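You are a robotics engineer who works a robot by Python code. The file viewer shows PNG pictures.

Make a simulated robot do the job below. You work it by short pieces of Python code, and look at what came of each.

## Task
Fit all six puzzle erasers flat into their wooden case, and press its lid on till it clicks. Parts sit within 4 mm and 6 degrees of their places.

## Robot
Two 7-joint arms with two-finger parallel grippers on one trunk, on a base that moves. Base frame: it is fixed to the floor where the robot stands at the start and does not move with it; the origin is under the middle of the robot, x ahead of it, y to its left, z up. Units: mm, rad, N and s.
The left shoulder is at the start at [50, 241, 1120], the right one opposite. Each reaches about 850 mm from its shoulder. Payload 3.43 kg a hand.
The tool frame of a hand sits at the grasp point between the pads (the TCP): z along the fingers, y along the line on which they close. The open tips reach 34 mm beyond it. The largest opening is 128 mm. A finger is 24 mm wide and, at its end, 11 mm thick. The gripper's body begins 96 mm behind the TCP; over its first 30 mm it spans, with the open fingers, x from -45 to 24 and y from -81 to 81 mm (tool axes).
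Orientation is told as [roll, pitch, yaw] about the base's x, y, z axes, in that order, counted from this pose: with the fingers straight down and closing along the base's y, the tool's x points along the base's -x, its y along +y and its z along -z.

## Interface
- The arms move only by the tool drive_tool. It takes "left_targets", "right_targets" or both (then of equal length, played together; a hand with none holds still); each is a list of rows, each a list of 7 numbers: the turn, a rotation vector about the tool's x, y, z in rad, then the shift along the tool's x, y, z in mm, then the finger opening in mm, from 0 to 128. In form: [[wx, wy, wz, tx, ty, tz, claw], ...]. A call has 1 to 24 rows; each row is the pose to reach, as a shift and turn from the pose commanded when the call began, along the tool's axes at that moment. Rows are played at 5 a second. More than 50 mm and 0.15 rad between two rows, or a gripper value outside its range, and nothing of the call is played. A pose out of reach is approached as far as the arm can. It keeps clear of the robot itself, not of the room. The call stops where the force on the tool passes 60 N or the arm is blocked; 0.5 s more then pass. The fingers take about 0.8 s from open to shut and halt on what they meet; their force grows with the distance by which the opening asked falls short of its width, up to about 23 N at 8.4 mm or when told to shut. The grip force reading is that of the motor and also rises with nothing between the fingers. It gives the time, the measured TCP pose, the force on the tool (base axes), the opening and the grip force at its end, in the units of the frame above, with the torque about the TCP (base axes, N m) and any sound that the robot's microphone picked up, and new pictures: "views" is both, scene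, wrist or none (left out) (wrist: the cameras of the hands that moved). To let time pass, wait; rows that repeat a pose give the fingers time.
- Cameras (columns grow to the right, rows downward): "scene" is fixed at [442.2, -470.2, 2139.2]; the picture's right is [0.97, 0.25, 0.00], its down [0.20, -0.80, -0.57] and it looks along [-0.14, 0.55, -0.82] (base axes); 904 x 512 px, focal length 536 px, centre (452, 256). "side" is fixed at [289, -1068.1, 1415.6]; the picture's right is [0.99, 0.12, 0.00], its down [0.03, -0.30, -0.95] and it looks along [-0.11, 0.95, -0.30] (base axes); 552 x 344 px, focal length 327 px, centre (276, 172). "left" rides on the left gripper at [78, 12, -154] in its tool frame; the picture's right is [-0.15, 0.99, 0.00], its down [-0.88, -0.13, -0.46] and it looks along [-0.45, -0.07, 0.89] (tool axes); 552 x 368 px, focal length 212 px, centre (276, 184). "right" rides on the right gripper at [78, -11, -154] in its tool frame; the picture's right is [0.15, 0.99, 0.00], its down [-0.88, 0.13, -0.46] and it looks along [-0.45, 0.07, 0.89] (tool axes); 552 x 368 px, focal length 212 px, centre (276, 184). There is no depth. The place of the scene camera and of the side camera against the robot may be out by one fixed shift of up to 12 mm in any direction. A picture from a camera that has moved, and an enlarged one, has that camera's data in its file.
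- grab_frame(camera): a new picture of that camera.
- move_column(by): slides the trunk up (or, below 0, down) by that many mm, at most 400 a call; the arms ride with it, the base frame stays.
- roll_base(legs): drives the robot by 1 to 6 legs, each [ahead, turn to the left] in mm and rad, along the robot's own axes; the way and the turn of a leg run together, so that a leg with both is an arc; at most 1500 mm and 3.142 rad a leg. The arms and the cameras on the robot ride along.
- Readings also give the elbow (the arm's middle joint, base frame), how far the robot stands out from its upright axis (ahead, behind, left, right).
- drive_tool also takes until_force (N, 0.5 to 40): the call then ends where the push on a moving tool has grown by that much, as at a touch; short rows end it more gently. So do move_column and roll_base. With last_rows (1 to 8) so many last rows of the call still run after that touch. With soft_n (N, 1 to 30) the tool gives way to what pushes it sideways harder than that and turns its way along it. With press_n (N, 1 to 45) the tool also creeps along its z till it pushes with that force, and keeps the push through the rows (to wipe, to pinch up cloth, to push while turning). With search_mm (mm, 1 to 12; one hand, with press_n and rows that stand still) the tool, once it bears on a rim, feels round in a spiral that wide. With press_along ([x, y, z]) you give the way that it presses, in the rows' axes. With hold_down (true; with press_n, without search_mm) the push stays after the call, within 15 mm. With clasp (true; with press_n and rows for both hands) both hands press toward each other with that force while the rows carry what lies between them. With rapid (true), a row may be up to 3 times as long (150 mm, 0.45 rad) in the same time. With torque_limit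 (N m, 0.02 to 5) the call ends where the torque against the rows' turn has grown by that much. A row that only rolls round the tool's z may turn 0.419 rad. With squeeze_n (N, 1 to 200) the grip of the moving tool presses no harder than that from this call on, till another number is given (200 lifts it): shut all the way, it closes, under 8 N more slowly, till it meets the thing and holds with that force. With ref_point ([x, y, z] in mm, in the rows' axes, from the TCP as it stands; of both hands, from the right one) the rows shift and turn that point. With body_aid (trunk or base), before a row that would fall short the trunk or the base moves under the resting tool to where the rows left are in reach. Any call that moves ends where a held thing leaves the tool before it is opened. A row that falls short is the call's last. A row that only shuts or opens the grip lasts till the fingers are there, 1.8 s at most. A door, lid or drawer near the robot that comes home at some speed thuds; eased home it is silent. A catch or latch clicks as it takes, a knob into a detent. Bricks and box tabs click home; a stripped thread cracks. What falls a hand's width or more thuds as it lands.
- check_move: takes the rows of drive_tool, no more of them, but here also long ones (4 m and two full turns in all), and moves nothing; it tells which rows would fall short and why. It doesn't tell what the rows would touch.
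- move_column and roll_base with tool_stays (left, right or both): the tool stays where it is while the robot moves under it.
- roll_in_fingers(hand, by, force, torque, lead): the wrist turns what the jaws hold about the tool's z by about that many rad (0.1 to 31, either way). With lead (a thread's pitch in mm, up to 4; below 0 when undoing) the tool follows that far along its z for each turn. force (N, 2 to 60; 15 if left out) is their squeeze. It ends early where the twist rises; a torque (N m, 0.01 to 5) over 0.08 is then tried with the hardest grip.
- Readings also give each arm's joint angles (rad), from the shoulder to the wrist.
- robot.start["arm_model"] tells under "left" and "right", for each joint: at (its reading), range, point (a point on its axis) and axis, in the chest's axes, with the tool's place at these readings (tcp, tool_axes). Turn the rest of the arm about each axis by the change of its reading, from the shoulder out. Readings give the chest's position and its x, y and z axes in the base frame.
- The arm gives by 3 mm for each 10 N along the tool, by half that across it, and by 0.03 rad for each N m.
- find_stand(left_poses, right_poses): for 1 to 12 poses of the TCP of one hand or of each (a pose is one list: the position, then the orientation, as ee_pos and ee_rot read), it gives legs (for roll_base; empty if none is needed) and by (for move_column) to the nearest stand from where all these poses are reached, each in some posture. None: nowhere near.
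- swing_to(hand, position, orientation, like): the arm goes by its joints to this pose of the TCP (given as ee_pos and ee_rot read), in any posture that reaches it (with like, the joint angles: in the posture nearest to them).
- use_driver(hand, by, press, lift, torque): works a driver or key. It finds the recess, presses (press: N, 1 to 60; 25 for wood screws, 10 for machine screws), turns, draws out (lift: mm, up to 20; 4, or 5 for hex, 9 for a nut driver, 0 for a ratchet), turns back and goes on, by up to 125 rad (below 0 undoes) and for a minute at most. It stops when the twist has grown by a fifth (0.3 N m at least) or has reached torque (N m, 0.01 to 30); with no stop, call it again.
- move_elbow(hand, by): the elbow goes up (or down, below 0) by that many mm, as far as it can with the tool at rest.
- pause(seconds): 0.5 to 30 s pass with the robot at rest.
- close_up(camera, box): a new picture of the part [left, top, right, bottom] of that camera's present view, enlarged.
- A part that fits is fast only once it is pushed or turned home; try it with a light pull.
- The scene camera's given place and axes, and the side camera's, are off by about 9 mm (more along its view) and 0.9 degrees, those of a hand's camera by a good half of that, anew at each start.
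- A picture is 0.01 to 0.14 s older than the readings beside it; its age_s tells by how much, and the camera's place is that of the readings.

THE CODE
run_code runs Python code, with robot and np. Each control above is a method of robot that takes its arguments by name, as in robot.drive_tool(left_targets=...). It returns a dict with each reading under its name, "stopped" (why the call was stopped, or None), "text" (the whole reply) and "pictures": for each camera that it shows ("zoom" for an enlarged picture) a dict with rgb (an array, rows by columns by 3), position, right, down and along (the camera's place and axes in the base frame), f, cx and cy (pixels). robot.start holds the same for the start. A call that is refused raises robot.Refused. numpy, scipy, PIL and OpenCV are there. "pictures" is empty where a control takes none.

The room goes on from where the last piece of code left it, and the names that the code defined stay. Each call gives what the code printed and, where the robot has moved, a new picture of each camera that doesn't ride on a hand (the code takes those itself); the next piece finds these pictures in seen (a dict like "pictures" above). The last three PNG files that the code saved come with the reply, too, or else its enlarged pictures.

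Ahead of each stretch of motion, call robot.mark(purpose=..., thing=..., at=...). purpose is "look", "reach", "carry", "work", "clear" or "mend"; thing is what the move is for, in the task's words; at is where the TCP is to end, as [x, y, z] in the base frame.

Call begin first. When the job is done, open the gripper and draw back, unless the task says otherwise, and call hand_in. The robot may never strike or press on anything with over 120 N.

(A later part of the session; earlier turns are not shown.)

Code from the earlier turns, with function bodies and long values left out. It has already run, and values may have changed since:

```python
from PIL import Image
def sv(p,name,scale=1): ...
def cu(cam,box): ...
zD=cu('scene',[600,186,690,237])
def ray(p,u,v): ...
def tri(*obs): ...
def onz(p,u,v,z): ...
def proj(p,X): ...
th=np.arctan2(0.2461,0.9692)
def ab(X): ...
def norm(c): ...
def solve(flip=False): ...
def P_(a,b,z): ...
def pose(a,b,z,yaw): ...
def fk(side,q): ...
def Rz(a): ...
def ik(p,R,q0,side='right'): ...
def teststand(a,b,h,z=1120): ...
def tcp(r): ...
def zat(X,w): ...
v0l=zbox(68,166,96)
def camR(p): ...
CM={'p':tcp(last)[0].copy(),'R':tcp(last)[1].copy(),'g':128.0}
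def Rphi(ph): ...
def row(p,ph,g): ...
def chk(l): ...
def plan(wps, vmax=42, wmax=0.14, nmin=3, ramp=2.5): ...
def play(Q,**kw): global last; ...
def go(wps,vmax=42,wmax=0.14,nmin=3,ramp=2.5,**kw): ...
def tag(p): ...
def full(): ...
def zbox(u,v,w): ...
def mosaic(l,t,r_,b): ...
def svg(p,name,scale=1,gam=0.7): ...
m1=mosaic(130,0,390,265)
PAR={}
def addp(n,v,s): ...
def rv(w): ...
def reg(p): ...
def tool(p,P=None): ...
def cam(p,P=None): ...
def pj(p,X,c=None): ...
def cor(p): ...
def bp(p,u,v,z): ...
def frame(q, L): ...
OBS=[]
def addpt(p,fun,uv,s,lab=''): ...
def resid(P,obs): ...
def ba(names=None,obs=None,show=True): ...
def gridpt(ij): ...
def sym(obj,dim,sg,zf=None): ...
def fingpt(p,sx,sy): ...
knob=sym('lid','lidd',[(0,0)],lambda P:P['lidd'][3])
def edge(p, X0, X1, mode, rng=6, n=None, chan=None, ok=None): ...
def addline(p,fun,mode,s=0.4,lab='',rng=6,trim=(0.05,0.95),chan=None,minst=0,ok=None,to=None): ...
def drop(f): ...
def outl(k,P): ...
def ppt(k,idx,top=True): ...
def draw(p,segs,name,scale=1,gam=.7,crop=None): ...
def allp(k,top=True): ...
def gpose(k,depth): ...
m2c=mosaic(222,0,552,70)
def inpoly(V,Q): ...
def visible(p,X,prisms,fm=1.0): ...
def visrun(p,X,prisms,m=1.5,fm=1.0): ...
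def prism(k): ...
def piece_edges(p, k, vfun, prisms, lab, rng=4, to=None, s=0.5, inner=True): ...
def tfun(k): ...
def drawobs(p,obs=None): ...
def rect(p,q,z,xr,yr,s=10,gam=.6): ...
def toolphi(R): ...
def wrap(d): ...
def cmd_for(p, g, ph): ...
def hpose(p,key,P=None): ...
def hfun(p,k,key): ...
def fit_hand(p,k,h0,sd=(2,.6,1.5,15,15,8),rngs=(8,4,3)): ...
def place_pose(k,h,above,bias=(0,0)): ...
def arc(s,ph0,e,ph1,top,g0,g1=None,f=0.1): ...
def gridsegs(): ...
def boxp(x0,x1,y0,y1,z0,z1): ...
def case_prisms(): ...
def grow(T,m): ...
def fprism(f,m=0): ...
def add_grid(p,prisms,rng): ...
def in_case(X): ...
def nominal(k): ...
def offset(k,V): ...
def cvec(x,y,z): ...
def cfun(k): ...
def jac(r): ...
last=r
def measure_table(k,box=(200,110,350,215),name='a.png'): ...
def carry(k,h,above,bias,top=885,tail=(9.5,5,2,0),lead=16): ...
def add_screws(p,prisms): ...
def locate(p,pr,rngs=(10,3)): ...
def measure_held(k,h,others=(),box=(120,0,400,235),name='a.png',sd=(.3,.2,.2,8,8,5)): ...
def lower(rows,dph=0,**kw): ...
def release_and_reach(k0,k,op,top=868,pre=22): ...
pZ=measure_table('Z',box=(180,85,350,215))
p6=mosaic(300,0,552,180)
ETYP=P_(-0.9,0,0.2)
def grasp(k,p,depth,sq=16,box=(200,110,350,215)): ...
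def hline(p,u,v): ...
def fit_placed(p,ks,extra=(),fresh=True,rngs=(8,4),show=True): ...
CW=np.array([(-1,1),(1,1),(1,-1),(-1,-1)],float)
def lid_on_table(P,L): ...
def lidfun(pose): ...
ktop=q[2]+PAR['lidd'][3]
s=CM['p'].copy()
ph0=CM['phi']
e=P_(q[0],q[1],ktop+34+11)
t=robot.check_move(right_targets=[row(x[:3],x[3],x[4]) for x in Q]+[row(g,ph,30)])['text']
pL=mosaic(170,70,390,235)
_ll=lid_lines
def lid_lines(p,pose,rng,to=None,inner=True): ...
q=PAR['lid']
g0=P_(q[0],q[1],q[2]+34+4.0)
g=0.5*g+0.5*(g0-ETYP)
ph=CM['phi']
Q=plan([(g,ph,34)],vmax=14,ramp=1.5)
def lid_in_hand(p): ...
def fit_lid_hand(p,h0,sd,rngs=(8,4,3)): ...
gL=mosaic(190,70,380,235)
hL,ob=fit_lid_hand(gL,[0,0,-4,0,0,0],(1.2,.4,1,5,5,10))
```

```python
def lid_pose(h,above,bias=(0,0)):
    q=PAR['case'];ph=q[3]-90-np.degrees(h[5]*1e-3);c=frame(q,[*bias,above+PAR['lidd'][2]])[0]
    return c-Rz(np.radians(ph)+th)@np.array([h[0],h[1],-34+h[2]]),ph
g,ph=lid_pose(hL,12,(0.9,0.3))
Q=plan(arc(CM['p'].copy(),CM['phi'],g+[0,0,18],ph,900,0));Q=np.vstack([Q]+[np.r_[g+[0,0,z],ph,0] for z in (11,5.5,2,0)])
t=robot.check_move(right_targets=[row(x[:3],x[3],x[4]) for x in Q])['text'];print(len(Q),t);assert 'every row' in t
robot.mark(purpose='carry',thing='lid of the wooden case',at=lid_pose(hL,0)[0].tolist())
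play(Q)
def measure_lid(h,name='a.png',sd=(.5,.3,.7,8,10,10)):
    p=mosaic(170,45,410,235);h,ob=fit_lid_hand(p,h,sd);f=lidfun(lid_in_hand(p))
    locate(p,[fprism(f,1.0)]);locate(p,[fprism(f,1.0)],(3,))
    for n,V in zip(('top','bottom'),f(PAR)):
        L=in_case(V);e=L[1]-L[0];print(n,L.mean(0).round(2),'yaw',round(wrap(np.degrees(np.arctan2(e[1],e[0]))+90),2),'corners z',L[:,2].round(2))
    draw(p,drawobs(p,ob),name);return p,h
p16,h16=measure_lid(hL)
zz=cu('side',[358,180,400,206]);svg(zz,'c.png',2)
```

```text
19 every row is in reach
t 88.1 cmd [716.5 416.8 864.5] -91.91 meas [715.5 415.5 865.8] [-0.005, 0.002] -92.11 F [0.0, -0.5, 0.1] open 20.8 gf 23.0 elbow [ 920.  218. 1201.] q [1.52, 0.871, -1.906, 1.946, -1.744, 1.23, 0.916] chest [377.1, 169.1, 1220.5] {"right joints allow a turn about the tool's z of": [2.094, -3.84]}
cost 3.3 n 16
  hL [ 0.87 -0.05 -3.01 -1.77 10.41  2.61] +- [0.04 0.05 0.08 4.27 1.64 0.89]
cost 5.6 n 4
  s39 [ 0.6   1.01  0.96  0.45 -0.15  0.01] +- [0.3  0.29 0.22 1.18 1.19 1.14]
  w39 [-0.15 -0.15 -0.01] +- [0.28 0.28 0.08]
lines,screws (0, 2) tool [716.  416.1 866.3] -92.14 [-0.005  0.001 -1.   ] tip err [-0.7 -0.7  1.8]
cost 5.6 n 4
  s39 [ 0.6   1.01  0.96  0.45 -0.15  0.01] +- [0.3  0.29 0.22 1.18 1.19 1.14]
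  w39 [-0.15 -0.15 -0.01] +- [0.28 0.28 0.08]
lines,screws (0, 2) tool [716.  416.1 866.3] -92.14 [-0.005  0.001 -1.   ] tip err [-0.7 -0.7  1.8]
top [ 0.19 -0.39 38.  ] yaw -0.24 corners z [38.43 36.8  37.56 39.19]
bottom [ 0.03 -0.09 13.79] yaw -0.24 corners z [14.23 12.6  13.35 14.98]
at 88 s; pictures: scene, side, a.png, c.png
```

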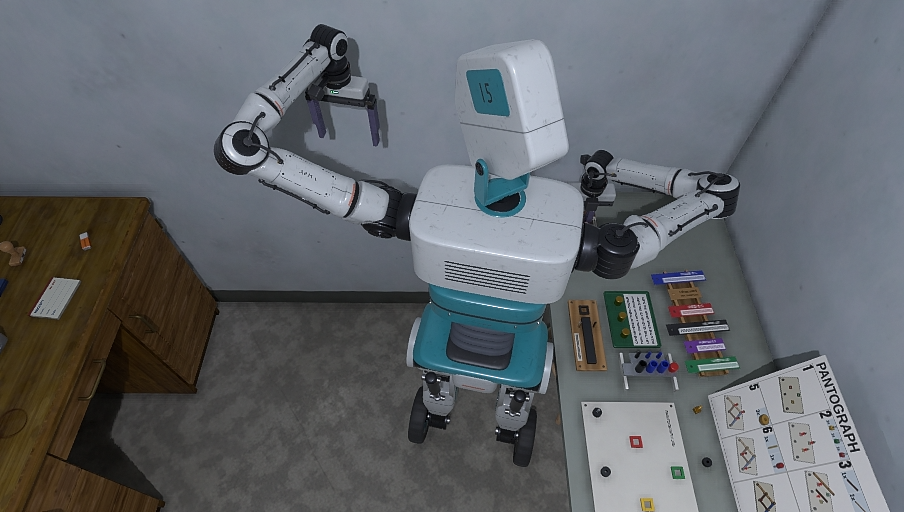

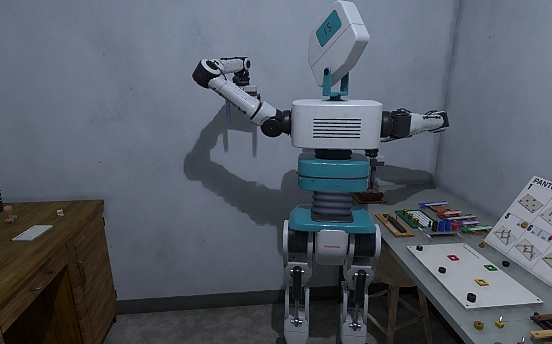

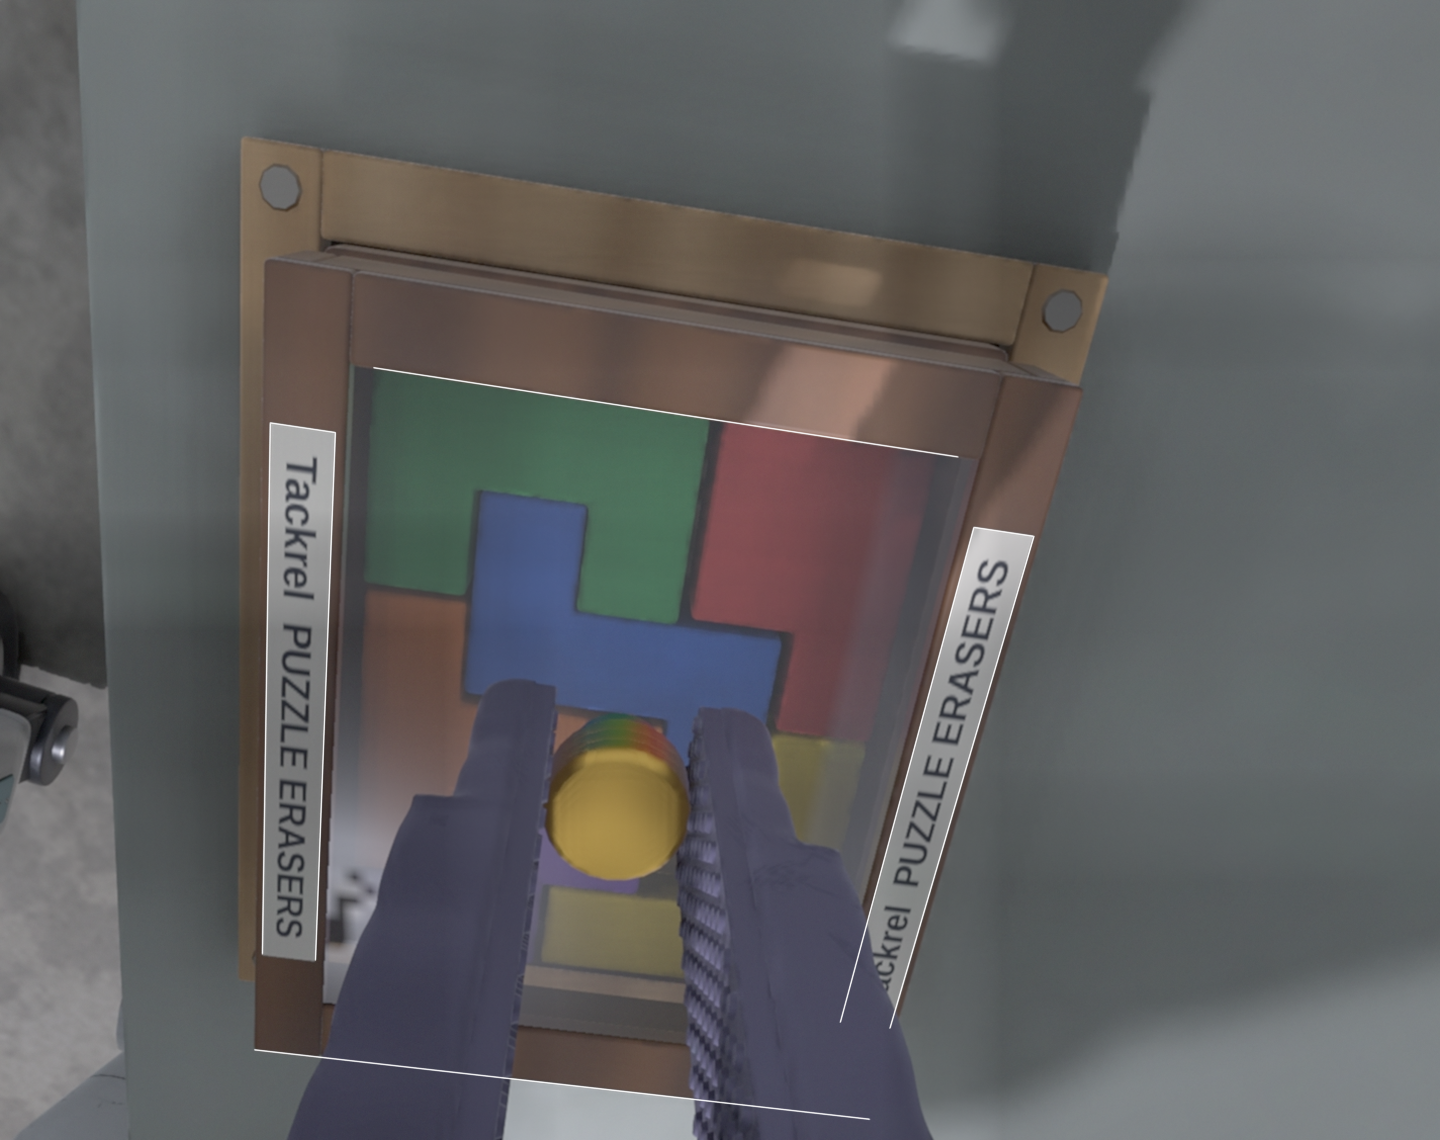

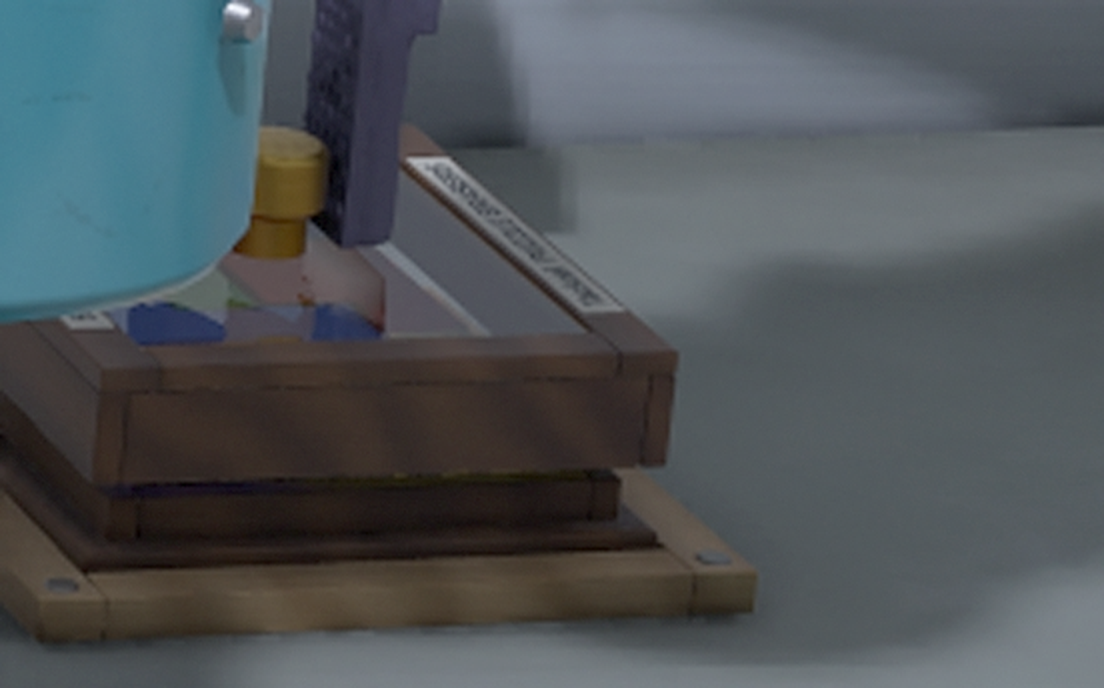

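```python
r=lower([(0,.1,1.2),(0,.1,2.8),(0,.1,4.6),(0,.1,6.6),(0,.1,8.6),(0,.1,10.4),(0,.1,12),(0,.1,13.3),(0,.1,14.4)],0.25,until_force=5)
print(r['text'])
p17,h17=measure_lid(hL)
zz=cu('side',[358,180,400,206]);svg(zz,'c.png',2)
```

```text
STOPPED stopped in row 9 (right hand): the force on the tool changed by as much as was asked; the commanded pose now lies on the row's line, as far along as the tool got
t 90.6 cmd [714.4 416.3 851.7] -91.66 meas [714.4 416.3 851.7] [0.0, 0.002] -91.65 F [-0.3, 0.1, 1.2] open 20.8 gf 23.2 elbow [ 919.  226. 1197.] q [1.494, 0.853, -1.915, 1.925, -1.768, 1.215, 0.913] chest [377.1, 168.9, 1220.5] {"right joints allow a turn about the tool's z of": [2.094, -3.84], 'stopped in row 9 (right hand)': "the force on the tool changed by as much as was asked; the commanded pose now lies on the row's line, as far along as the tool got"}
time_s: 90.6
left_ee_pos: [-33.2, 449.5, 1212.4]
left_ee_rot: [-0.001, 0.0, 1.588]
left_ft_force: [0.5, 0.4, -0.4]
left_torque: [0.01, 0.04, -0.02]
left_opening: 128.1
left_grasp_force: 0.1
left_joint angles: [0.36, 2.236, 0.002, 1.977, 2.309, -1.667, 0.319]
left_elbow: [-109.6, 161.5, 1405.7]
right_ee_pos: [590.0, 579.3, 851.7]
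right_ee_rot: [0.0, 0.002, -1.351]
right_ft_force: [-0.3, 0.1, 1.2]
right_torque: [-0.01, -0.02, 0.01]
right_opening: 20.8
right_grasp_force: 23.2
right_joint angles: [1.494, 0.853, -1.915, 1.925, -1.768, 1.215, 0.913]
right_elbow: [835.3, 444.8, 1197.4]
right joints allow a turn about the tool's z of: [2.094, -3.84]
trunk travel left (down, up): [-392.0, 9.0]
robot x, y, heading: [374.3, 168.4, 1.586]
stands out: [505.0, 280.0, 556.0, 531.0]
chest position: [377.1, 168.9, 1220.5]
chest axes: [[-0.0175, 0.9998, 0.0001], [-0.9998, -0.0175, 0.0], [0.0, -0.0001, 1.0]]
stopped in row 9 (right hand): the force on the tool changed by as much as was asked; the commanded pose now lies on the row's line, as far along as the tool got
cost 6.3 n 16
  hL [ 0.97 -0.02 -2.99  0.2   3.9   1.89] +- [0.04 0.05 0.08 4.33 1.65 0.89]
cost 7.2 n 4
  s40 [ 0.78  1.4   0.61  0.41 -0.19 -0.05] +- [0.29 0.29 0.2  1.19 1.19 1.14]
  w40 [-0.2  -0.21  0.03] +- [0.28 0.28 0.08]
lines,screws (0, 2) tool [715.3 416.9 853.4] -91.68 [-0.001  0.    -1.   ] tip err [-1.3  0.   1.7]
cost 7.2 n 4
  s40 [ 0.77  1.4   0.61  0.41 -0.19 -0.05] +- [0.29 0.29 0.2  1.19 1.19 1.14]
  w40 [-0.2  -0.21  0.03] +- [0.28 0.28 0.08]
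lines,screws (0, 2) tool [715.3 416.9 853.4] -91.68 [-0.001  0.    -1.   ] tip err [-1.3  0.   1.7]
top [-0.33  0.28 25.09] yaw 0.17 corners z [25.36 24.79 24.83 25.39]
bottom [-0.34  0.39  0.88] yaw 0.17 corners z [1.15 0.58 0.62 1.18]
at 91 s; pictures: scene, side, a.png, c.png
```

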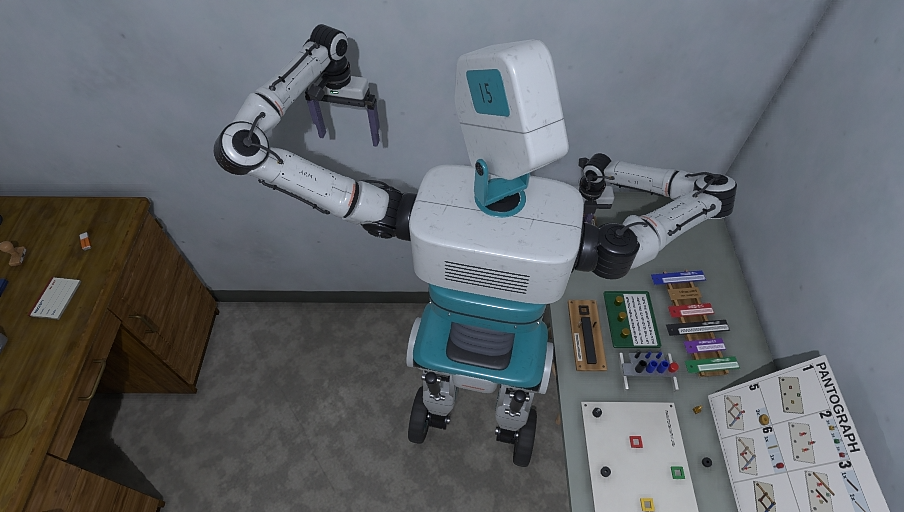

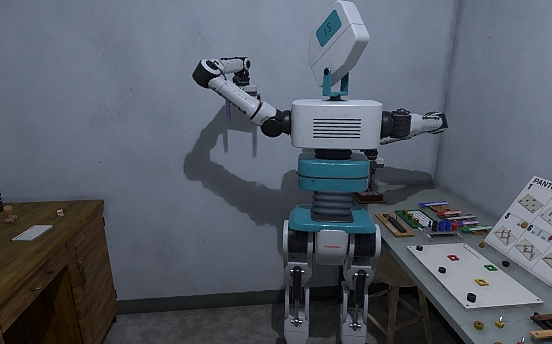

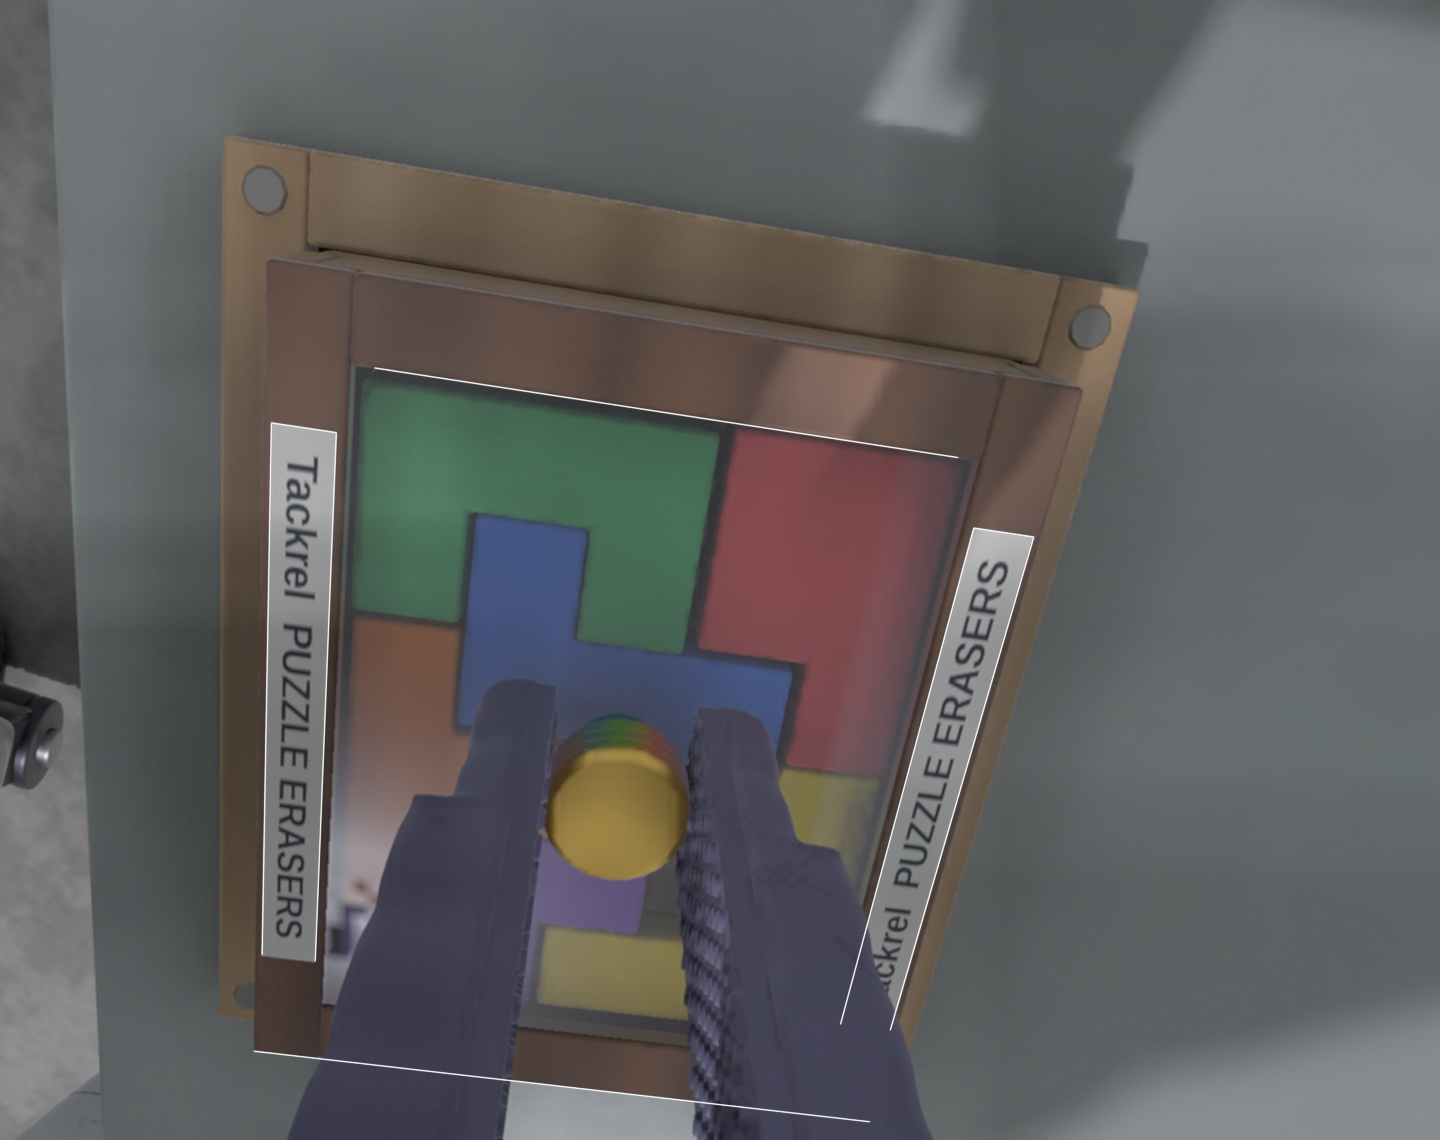

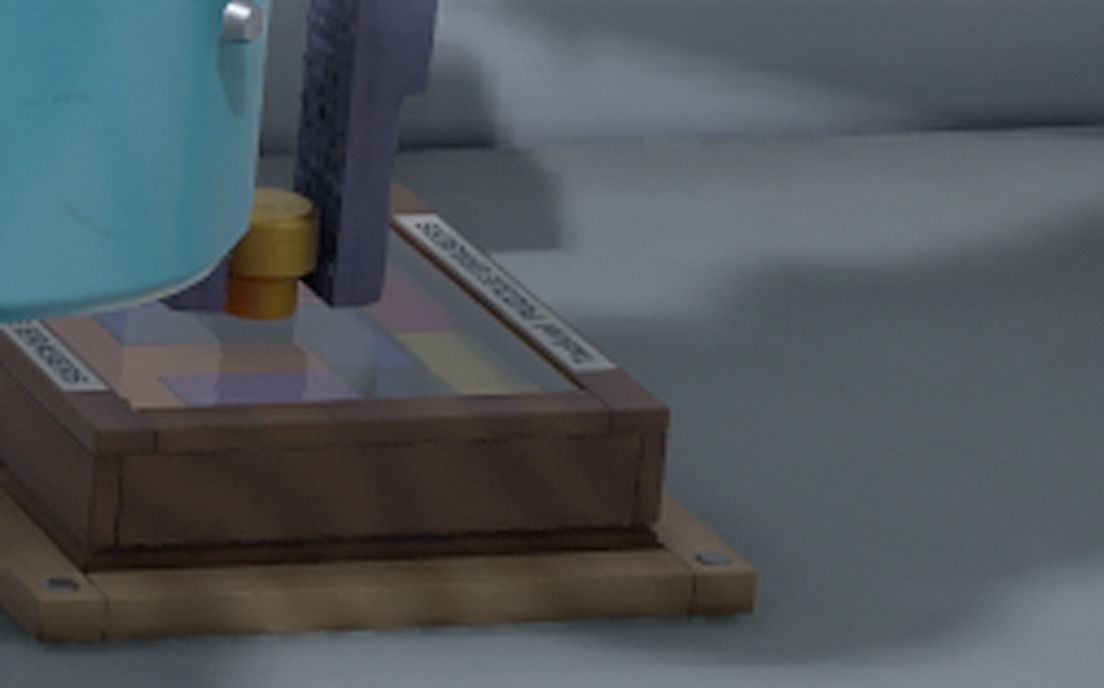

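```python
robot.mark(purpose='work',thing='lid of the wooden case',at=(np.array(last['right_ee_pos'])-[0,0,1]).tolist())
r=play(np.array([np.r_[CM['p'],CM['phi'],0]]*5),press_n=25)
print(r['text'].split('right_ee_pos')[1])
p18,h18=measure_lid(h17,sd=(.5,.3,1.5,8,10,10))
zz=cu('side',[358,180,400,206]);svg(zz,'c.png',2)
```

```text
t 91.9 cmd [716.5 416.9 851.7] -91.66 meas [714.4 416.5 849.5] [0.0, 0.0] -91.77 F [3.9, -4.8, 25.4] open 20.8 gf 23.1 elbow [ 919.  223. 1195.] q [1.48, 0.848, -1.913, 1.909, -1.773, 1.208, 0.908] chest [377.2, 166.3, 1220.2] {'left_mean force': [-0.07, -0.06, -0.02], 'right_mean force': [3.22, -2.89, 16.37], "right joints allow a turn about the tool's z of": [2.094, -3.84], 'heard': 'snap'}
: [589.9, 579.5, 849.5]
right_ee_rot: [0.0, 0.0, -1.353]
right_ft_force: [3.9, -4.8, 25.4]
right_mean force: [3.22, -2.89, 16.37]
right_torque: [-0.23, -0.11, -0.02]
right_opening: 20.8
right_grasp_force: 23.1
right_joint angles: [1.48, 0.848, -1.913, 1.909, -1.773, 1.208, 0.908]
right_elbow: [835.8, 442.4, 1194.8]
right joints allow a turn about the tool's z of: [2.094, -3.84]
trunk travel left (down, up): [-392.0, 9.0]
robot x, y, heading: [374.3, 168.3, 1.586]
stands out: [506.0, 280.0, 557.0, 529.0]
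chest position: [377.2, 166.3, 1220.2]
chest axes: [[-0.0173, 0.9998, 0.002], [-0.9998, -0.0173, -0.0005], [-0.0005, -0.002, 1.0]]
heard: snap
cost 11.0 n 16
  hL [ 1.61 -0.   -0.18  0.18  4.55  2.68] +- [0.04 0.05 0.08 4.23 1.61 0.9 ]
cost 2.5 n 4
  s41 [ 0.41  0.89  0.13  0.19 -0.1   0.08] +- [0.29 0.29 0.19 1.19 1.19 1.14]
  w41 [-0.11 -0.14 -0.04] +- [0.28 0.28 0.08]
lines,screws (0, 2) tool [715.6 417.4 849.4] -91.75 [-0. -0. -1.] tip err [-0.9  0.5 -2.3]
cost 2.5 n 4
  s41 [ 0.41  0.89  0.12  0.19 -0.1   0.08] +- [0.29 0.29 0.19 1.19 1.19 1.14]
  w41 [-0.11 -0.14 -0.04] +- [0.28 0.28 0.08]
lines,screws (0, 2) tool [715.6 417.4 849.4] -91.75 [-0. -0. -1.] tip err [-0.9  0.5 -2.3]
top [-0.    0.12 23.89] yaw 0.15 corners z [24.18 23.6  23.6  24.18]
bottom [-0.    0.23 -0.32] yaw 0.15 corners z [-0.03 -0.61 -0.61 -0.03]
at 92 s; pictures: scene, side, a.png, c.png
```

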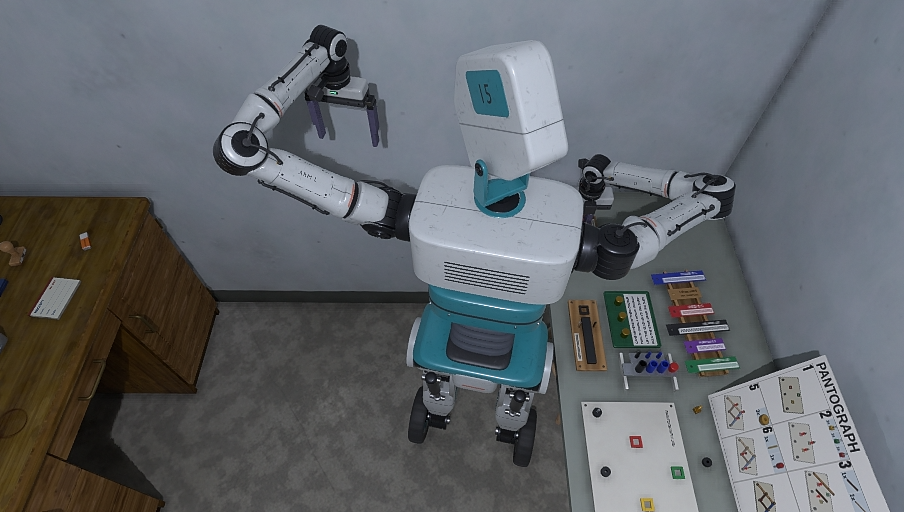

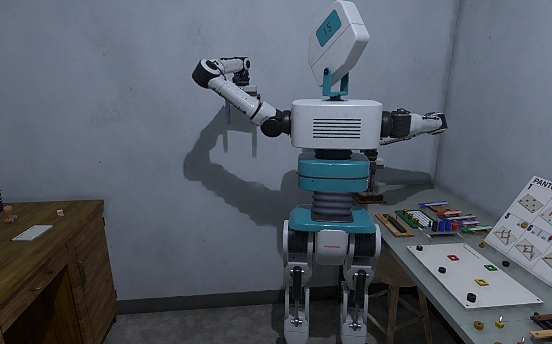

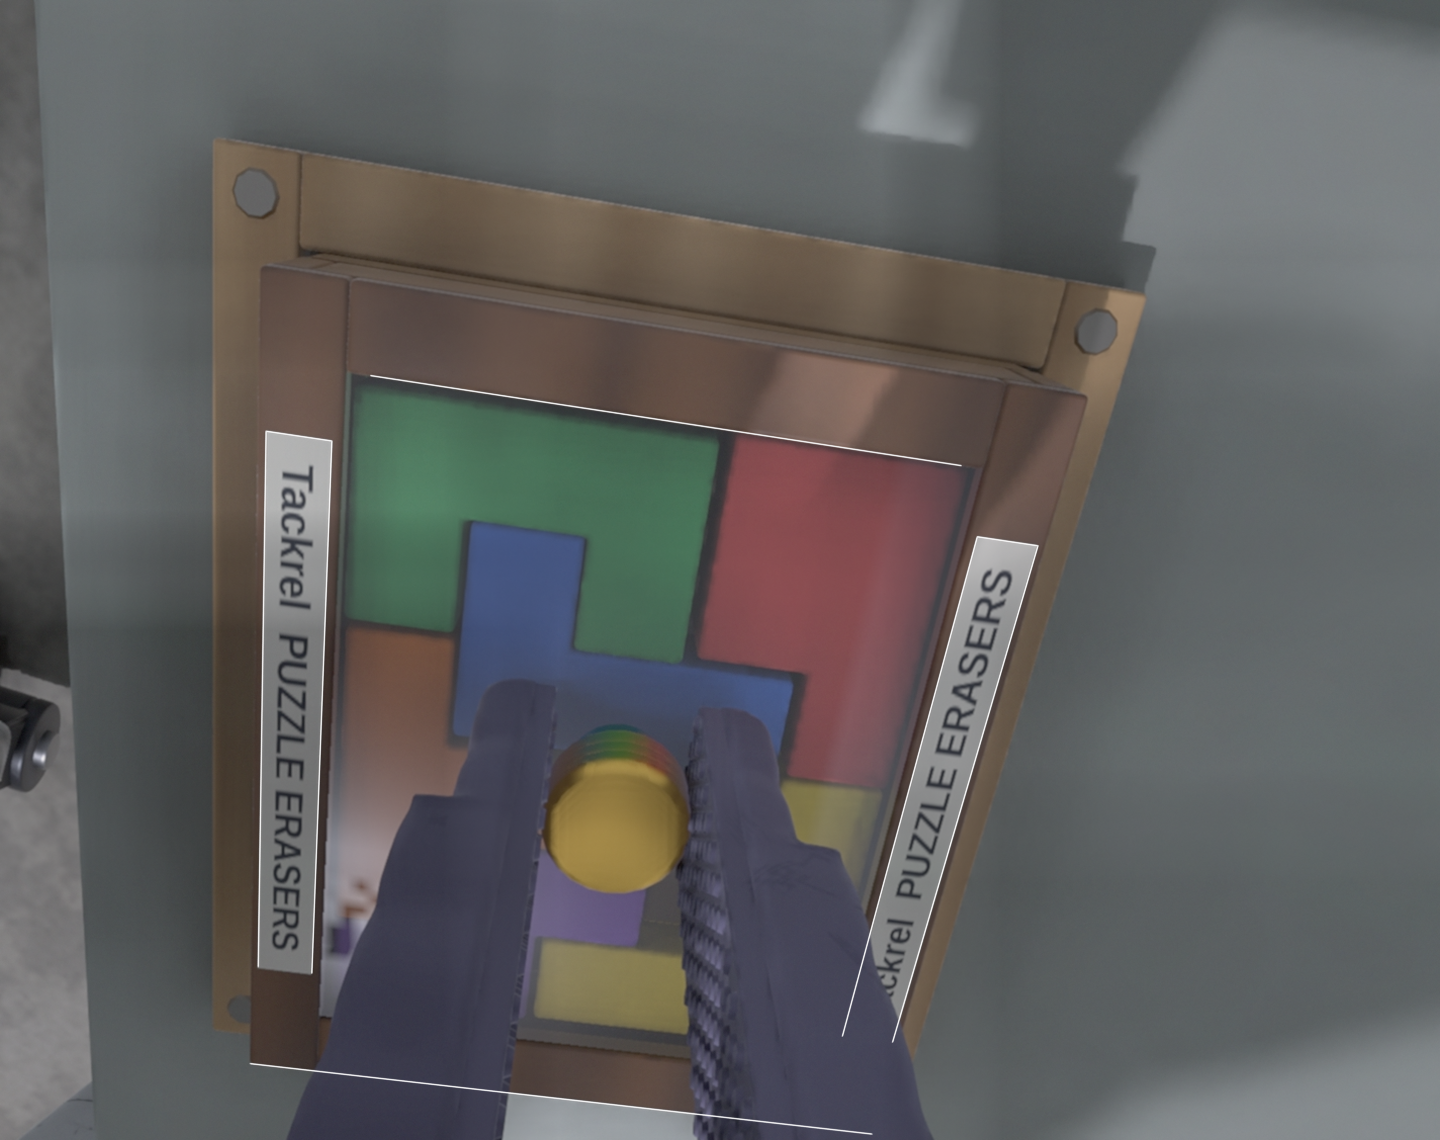

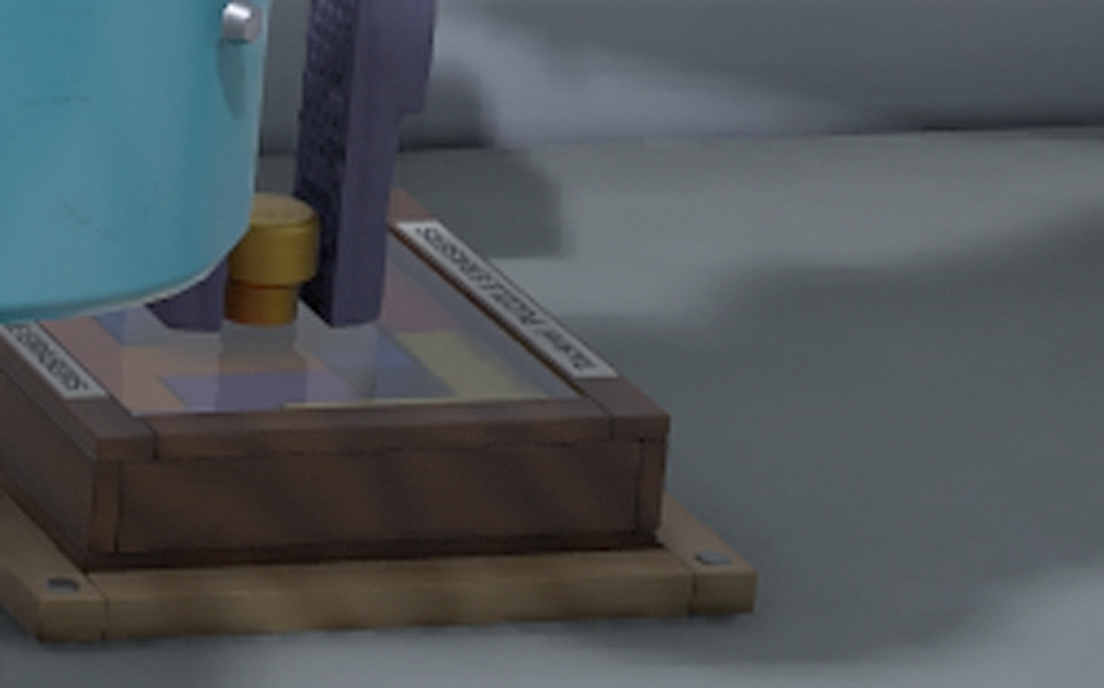

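```python
CM['p'][2]=849.4
robot.mark(purpose='work',thing='lid of the wooden case',at=(np.array(last['right_ee_pos'])+[0,0,1.5]).tolist())
s=CM['p'].copy()
r=play(np.array([np.r_[s+[0,0,z],CM['phi'],0] for z in (0.8,1.6,1.6,1.6)]))
p19,h19=measure_lid(h18,sd=(.5,.3,1.5,8,10,10))
zz=cu('side',[358,180,400,206]);svg(zz,'c.png',2)
```

```text
t 92.8 cmd [716.5 416.9 851. ] -91.66 meas [714.3 416.6 849.5] [0.0, 0.0] -91.77 F [3.9, -3.7, 19.8] open 20.8 gf 22.5 elbow [ 919.  223. 1195.] q [1.48, 0.848, -1.913, 1.911, -1.773, 1.21, 0.909] chest [377.2, 166.6, 1220.0] {'left_mean force': [0.03, -0.02, 0.6], 'right_mean force': [3.65, -3.47, 19.68], "right joints allow a turn about the tool's z of": [2.094, -3.84]}
cost 5.8 n 16
  hL [ 1.61  0.   -0.16  0.03  4.57  2.64] +- [0.04 0.05 0.08 4.22 1.61 0.9 ]
cost 2.5 n 4
  s42 [ 0.42  0.89  0.14  0.19 -0.1   0.07] +- [0.29 0.29 0.19 1.19 1.19 1.14]
  w42 [-0.12 -0.14 -0.03] +- [0.28 0.28 0.08]
lines,screws (0, 2) tool [715.5 417.5 849.4] -91.75 [-0. -0. -1.] tip err [-1.   0.6 -1.6]
cost 2.5 n 4
  s42 [ 0.43  0.89  0.13  0.19 -0.1   0.07] +- [0.29 0.29 0.19 1.19 1.19 1.14]
  w42 [-0.12 -0.14 -0.03] +- [0.28 0.28 0.08]
lines,screws (0, 2) tool [715.5 417.5 849.4] -91.75 [-0. -0. -1.] tip err [-1.   0.6 -1.6]
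top [-0.07  0.24 23.91] yaw 0.15 corners z [24.19 23.61 23.63 24.21]
bottom [-0.08  0.34 -0.3 ] yaw 0.15 corners z [-0.02 -0.6  -0.58  0.  ]
at 93 s; pictures: scene, side, a.png, c.png
```

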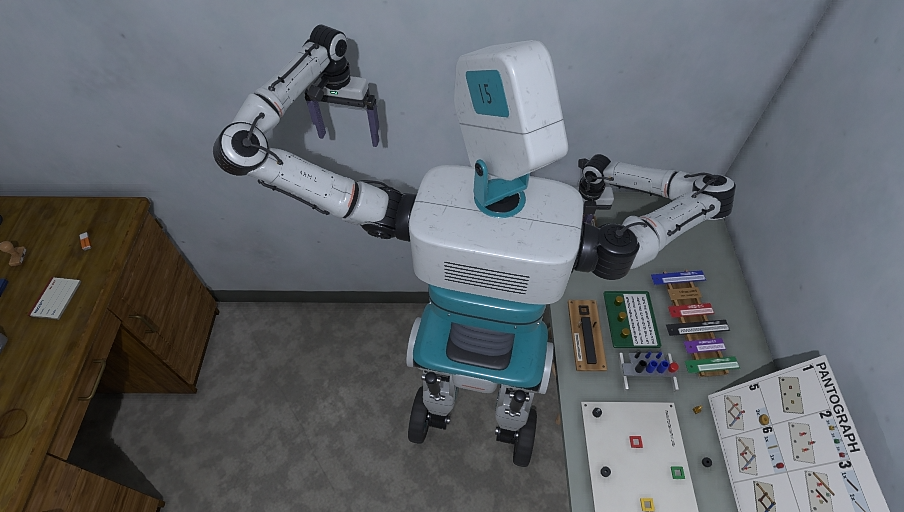

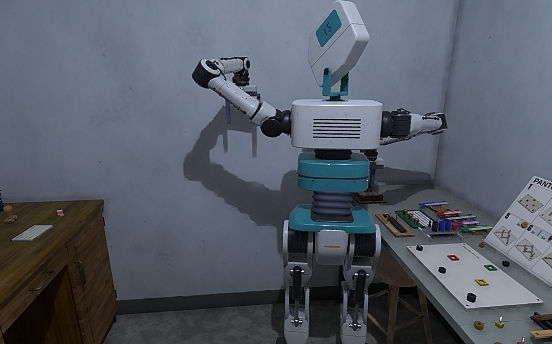

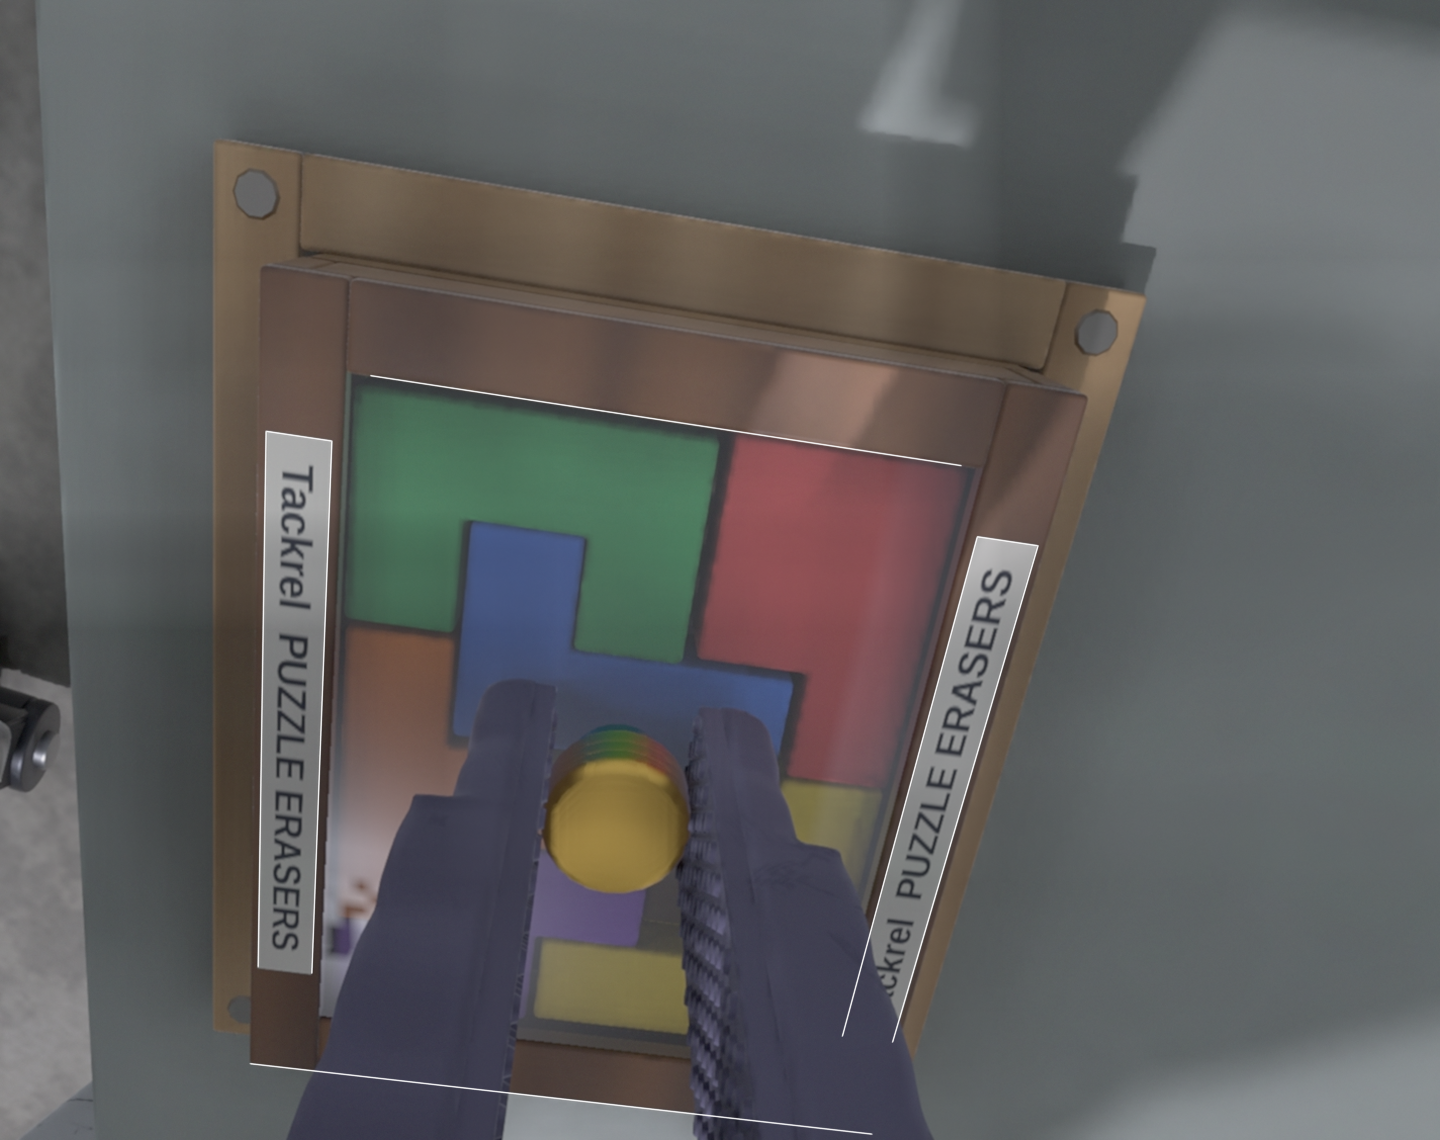

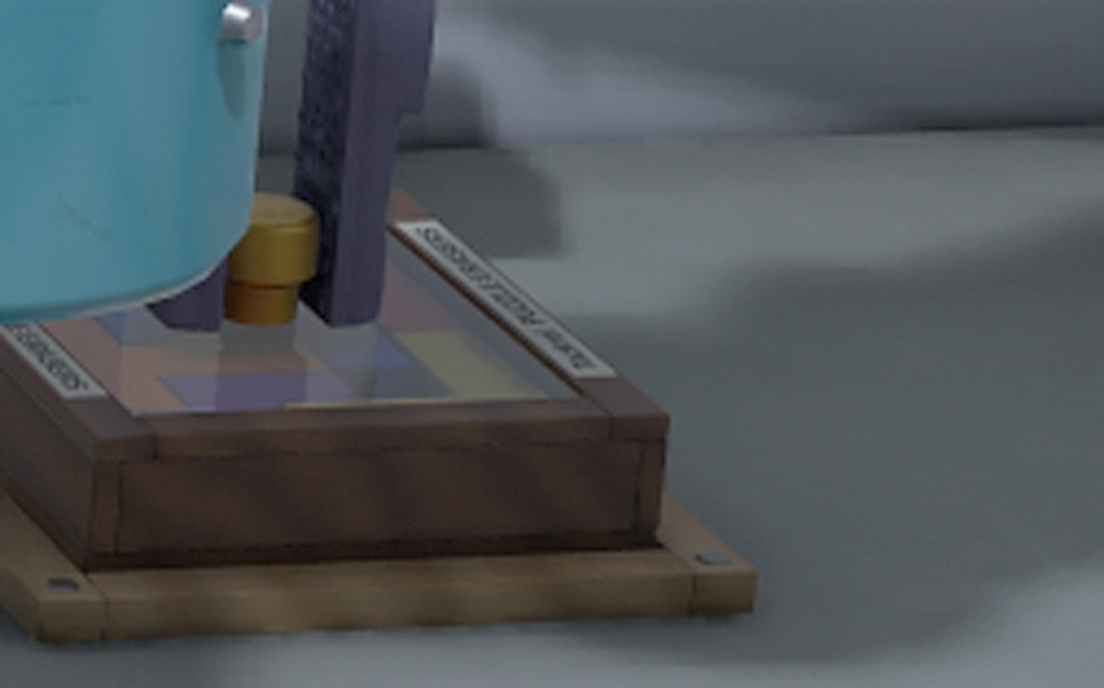

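```python
s=CM['p'].copy()
r=play(np.array([np.r_[s+[0,0,z],CM['phi'],0] for z in (2.5,4.5,5.7,6.5,6.5,6.5)]),until_force=23.5)
print(r['right_ft_force'],r['right_torque'])
p20,h20=measure_lid(h19,sd=(.5,.3,1.5,8,10,10))
zz=cu('side',[358,180,400,206]);svg(zz,'c.png',2)
```

```text
t 94.2 cmd [716.5 416.9 857.5] -91.66 meas [714.3 416.7 849.6] [0.0, 0.0] -91.77 F [0.6, -1.7, 7.0] open 20.8 gf 23.1 elbow [ 919.  223. 1195.] q [1.482, 0.85, -1.911, 1.915, -1.775, 1.21, 0.911] chest [377.5, 168.2, 1221.4] {'left_mean force': [0.08, 0.22, 0.22], 'right_mean force': [0.8, -1.27, 5.56], "right joints allow a turn about the tool's z of": [2.094, -3.84]}
[0.6, -1.7, 7.0] [-0.05, -0.06, 0.0]
cost 5.8 n 16
  hL [ 1.61 -0.   -0.16  0.16  4.68  2.61] +- [0.04 0.05 0.08 4.22 1.61 0.9 ]
cost 2.2 n 4
  s43 [ 0.36  0.86  0.05  0.17 -0.09  0.07] +- [0.29 0.29 0.19 1.19 1.19 1.14]
  w43 [-0.1  -0.14 -0.03] +- [0.28 0.28 0.08]
lines,screws (0, 2) tool [715.5 417.6 849.4] -91.75 [-0. -0. -1.] tip err [-1.   0.7 -8.1]
cost 2.2 n 4
  s43 [ 0.36  0.86  0.05  0.17 -0.09  0.07] +- [0.29 0.29 0.19 1.19 1.19 1.14]
  w43 [-0.1  -0.14 -0.03] +- [0.28 0.28 0.08]
lines,screws (0, 2) tool [715.5 417.6 849.4] -91.75 [-0. -0. -1.] tip err [-1.   0.7 -8.1]
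top [-0.1   0.31 23.92] yaw 0.15 corners z [24.2  23.61 23.64 24.24]
bottom [-0.1   0.42 -0.29] yaw 0.15 corners z [-0.01 -0.6  -0.57  0.03]
at 94 s; pictures: scene, side, a.png, c.png
```

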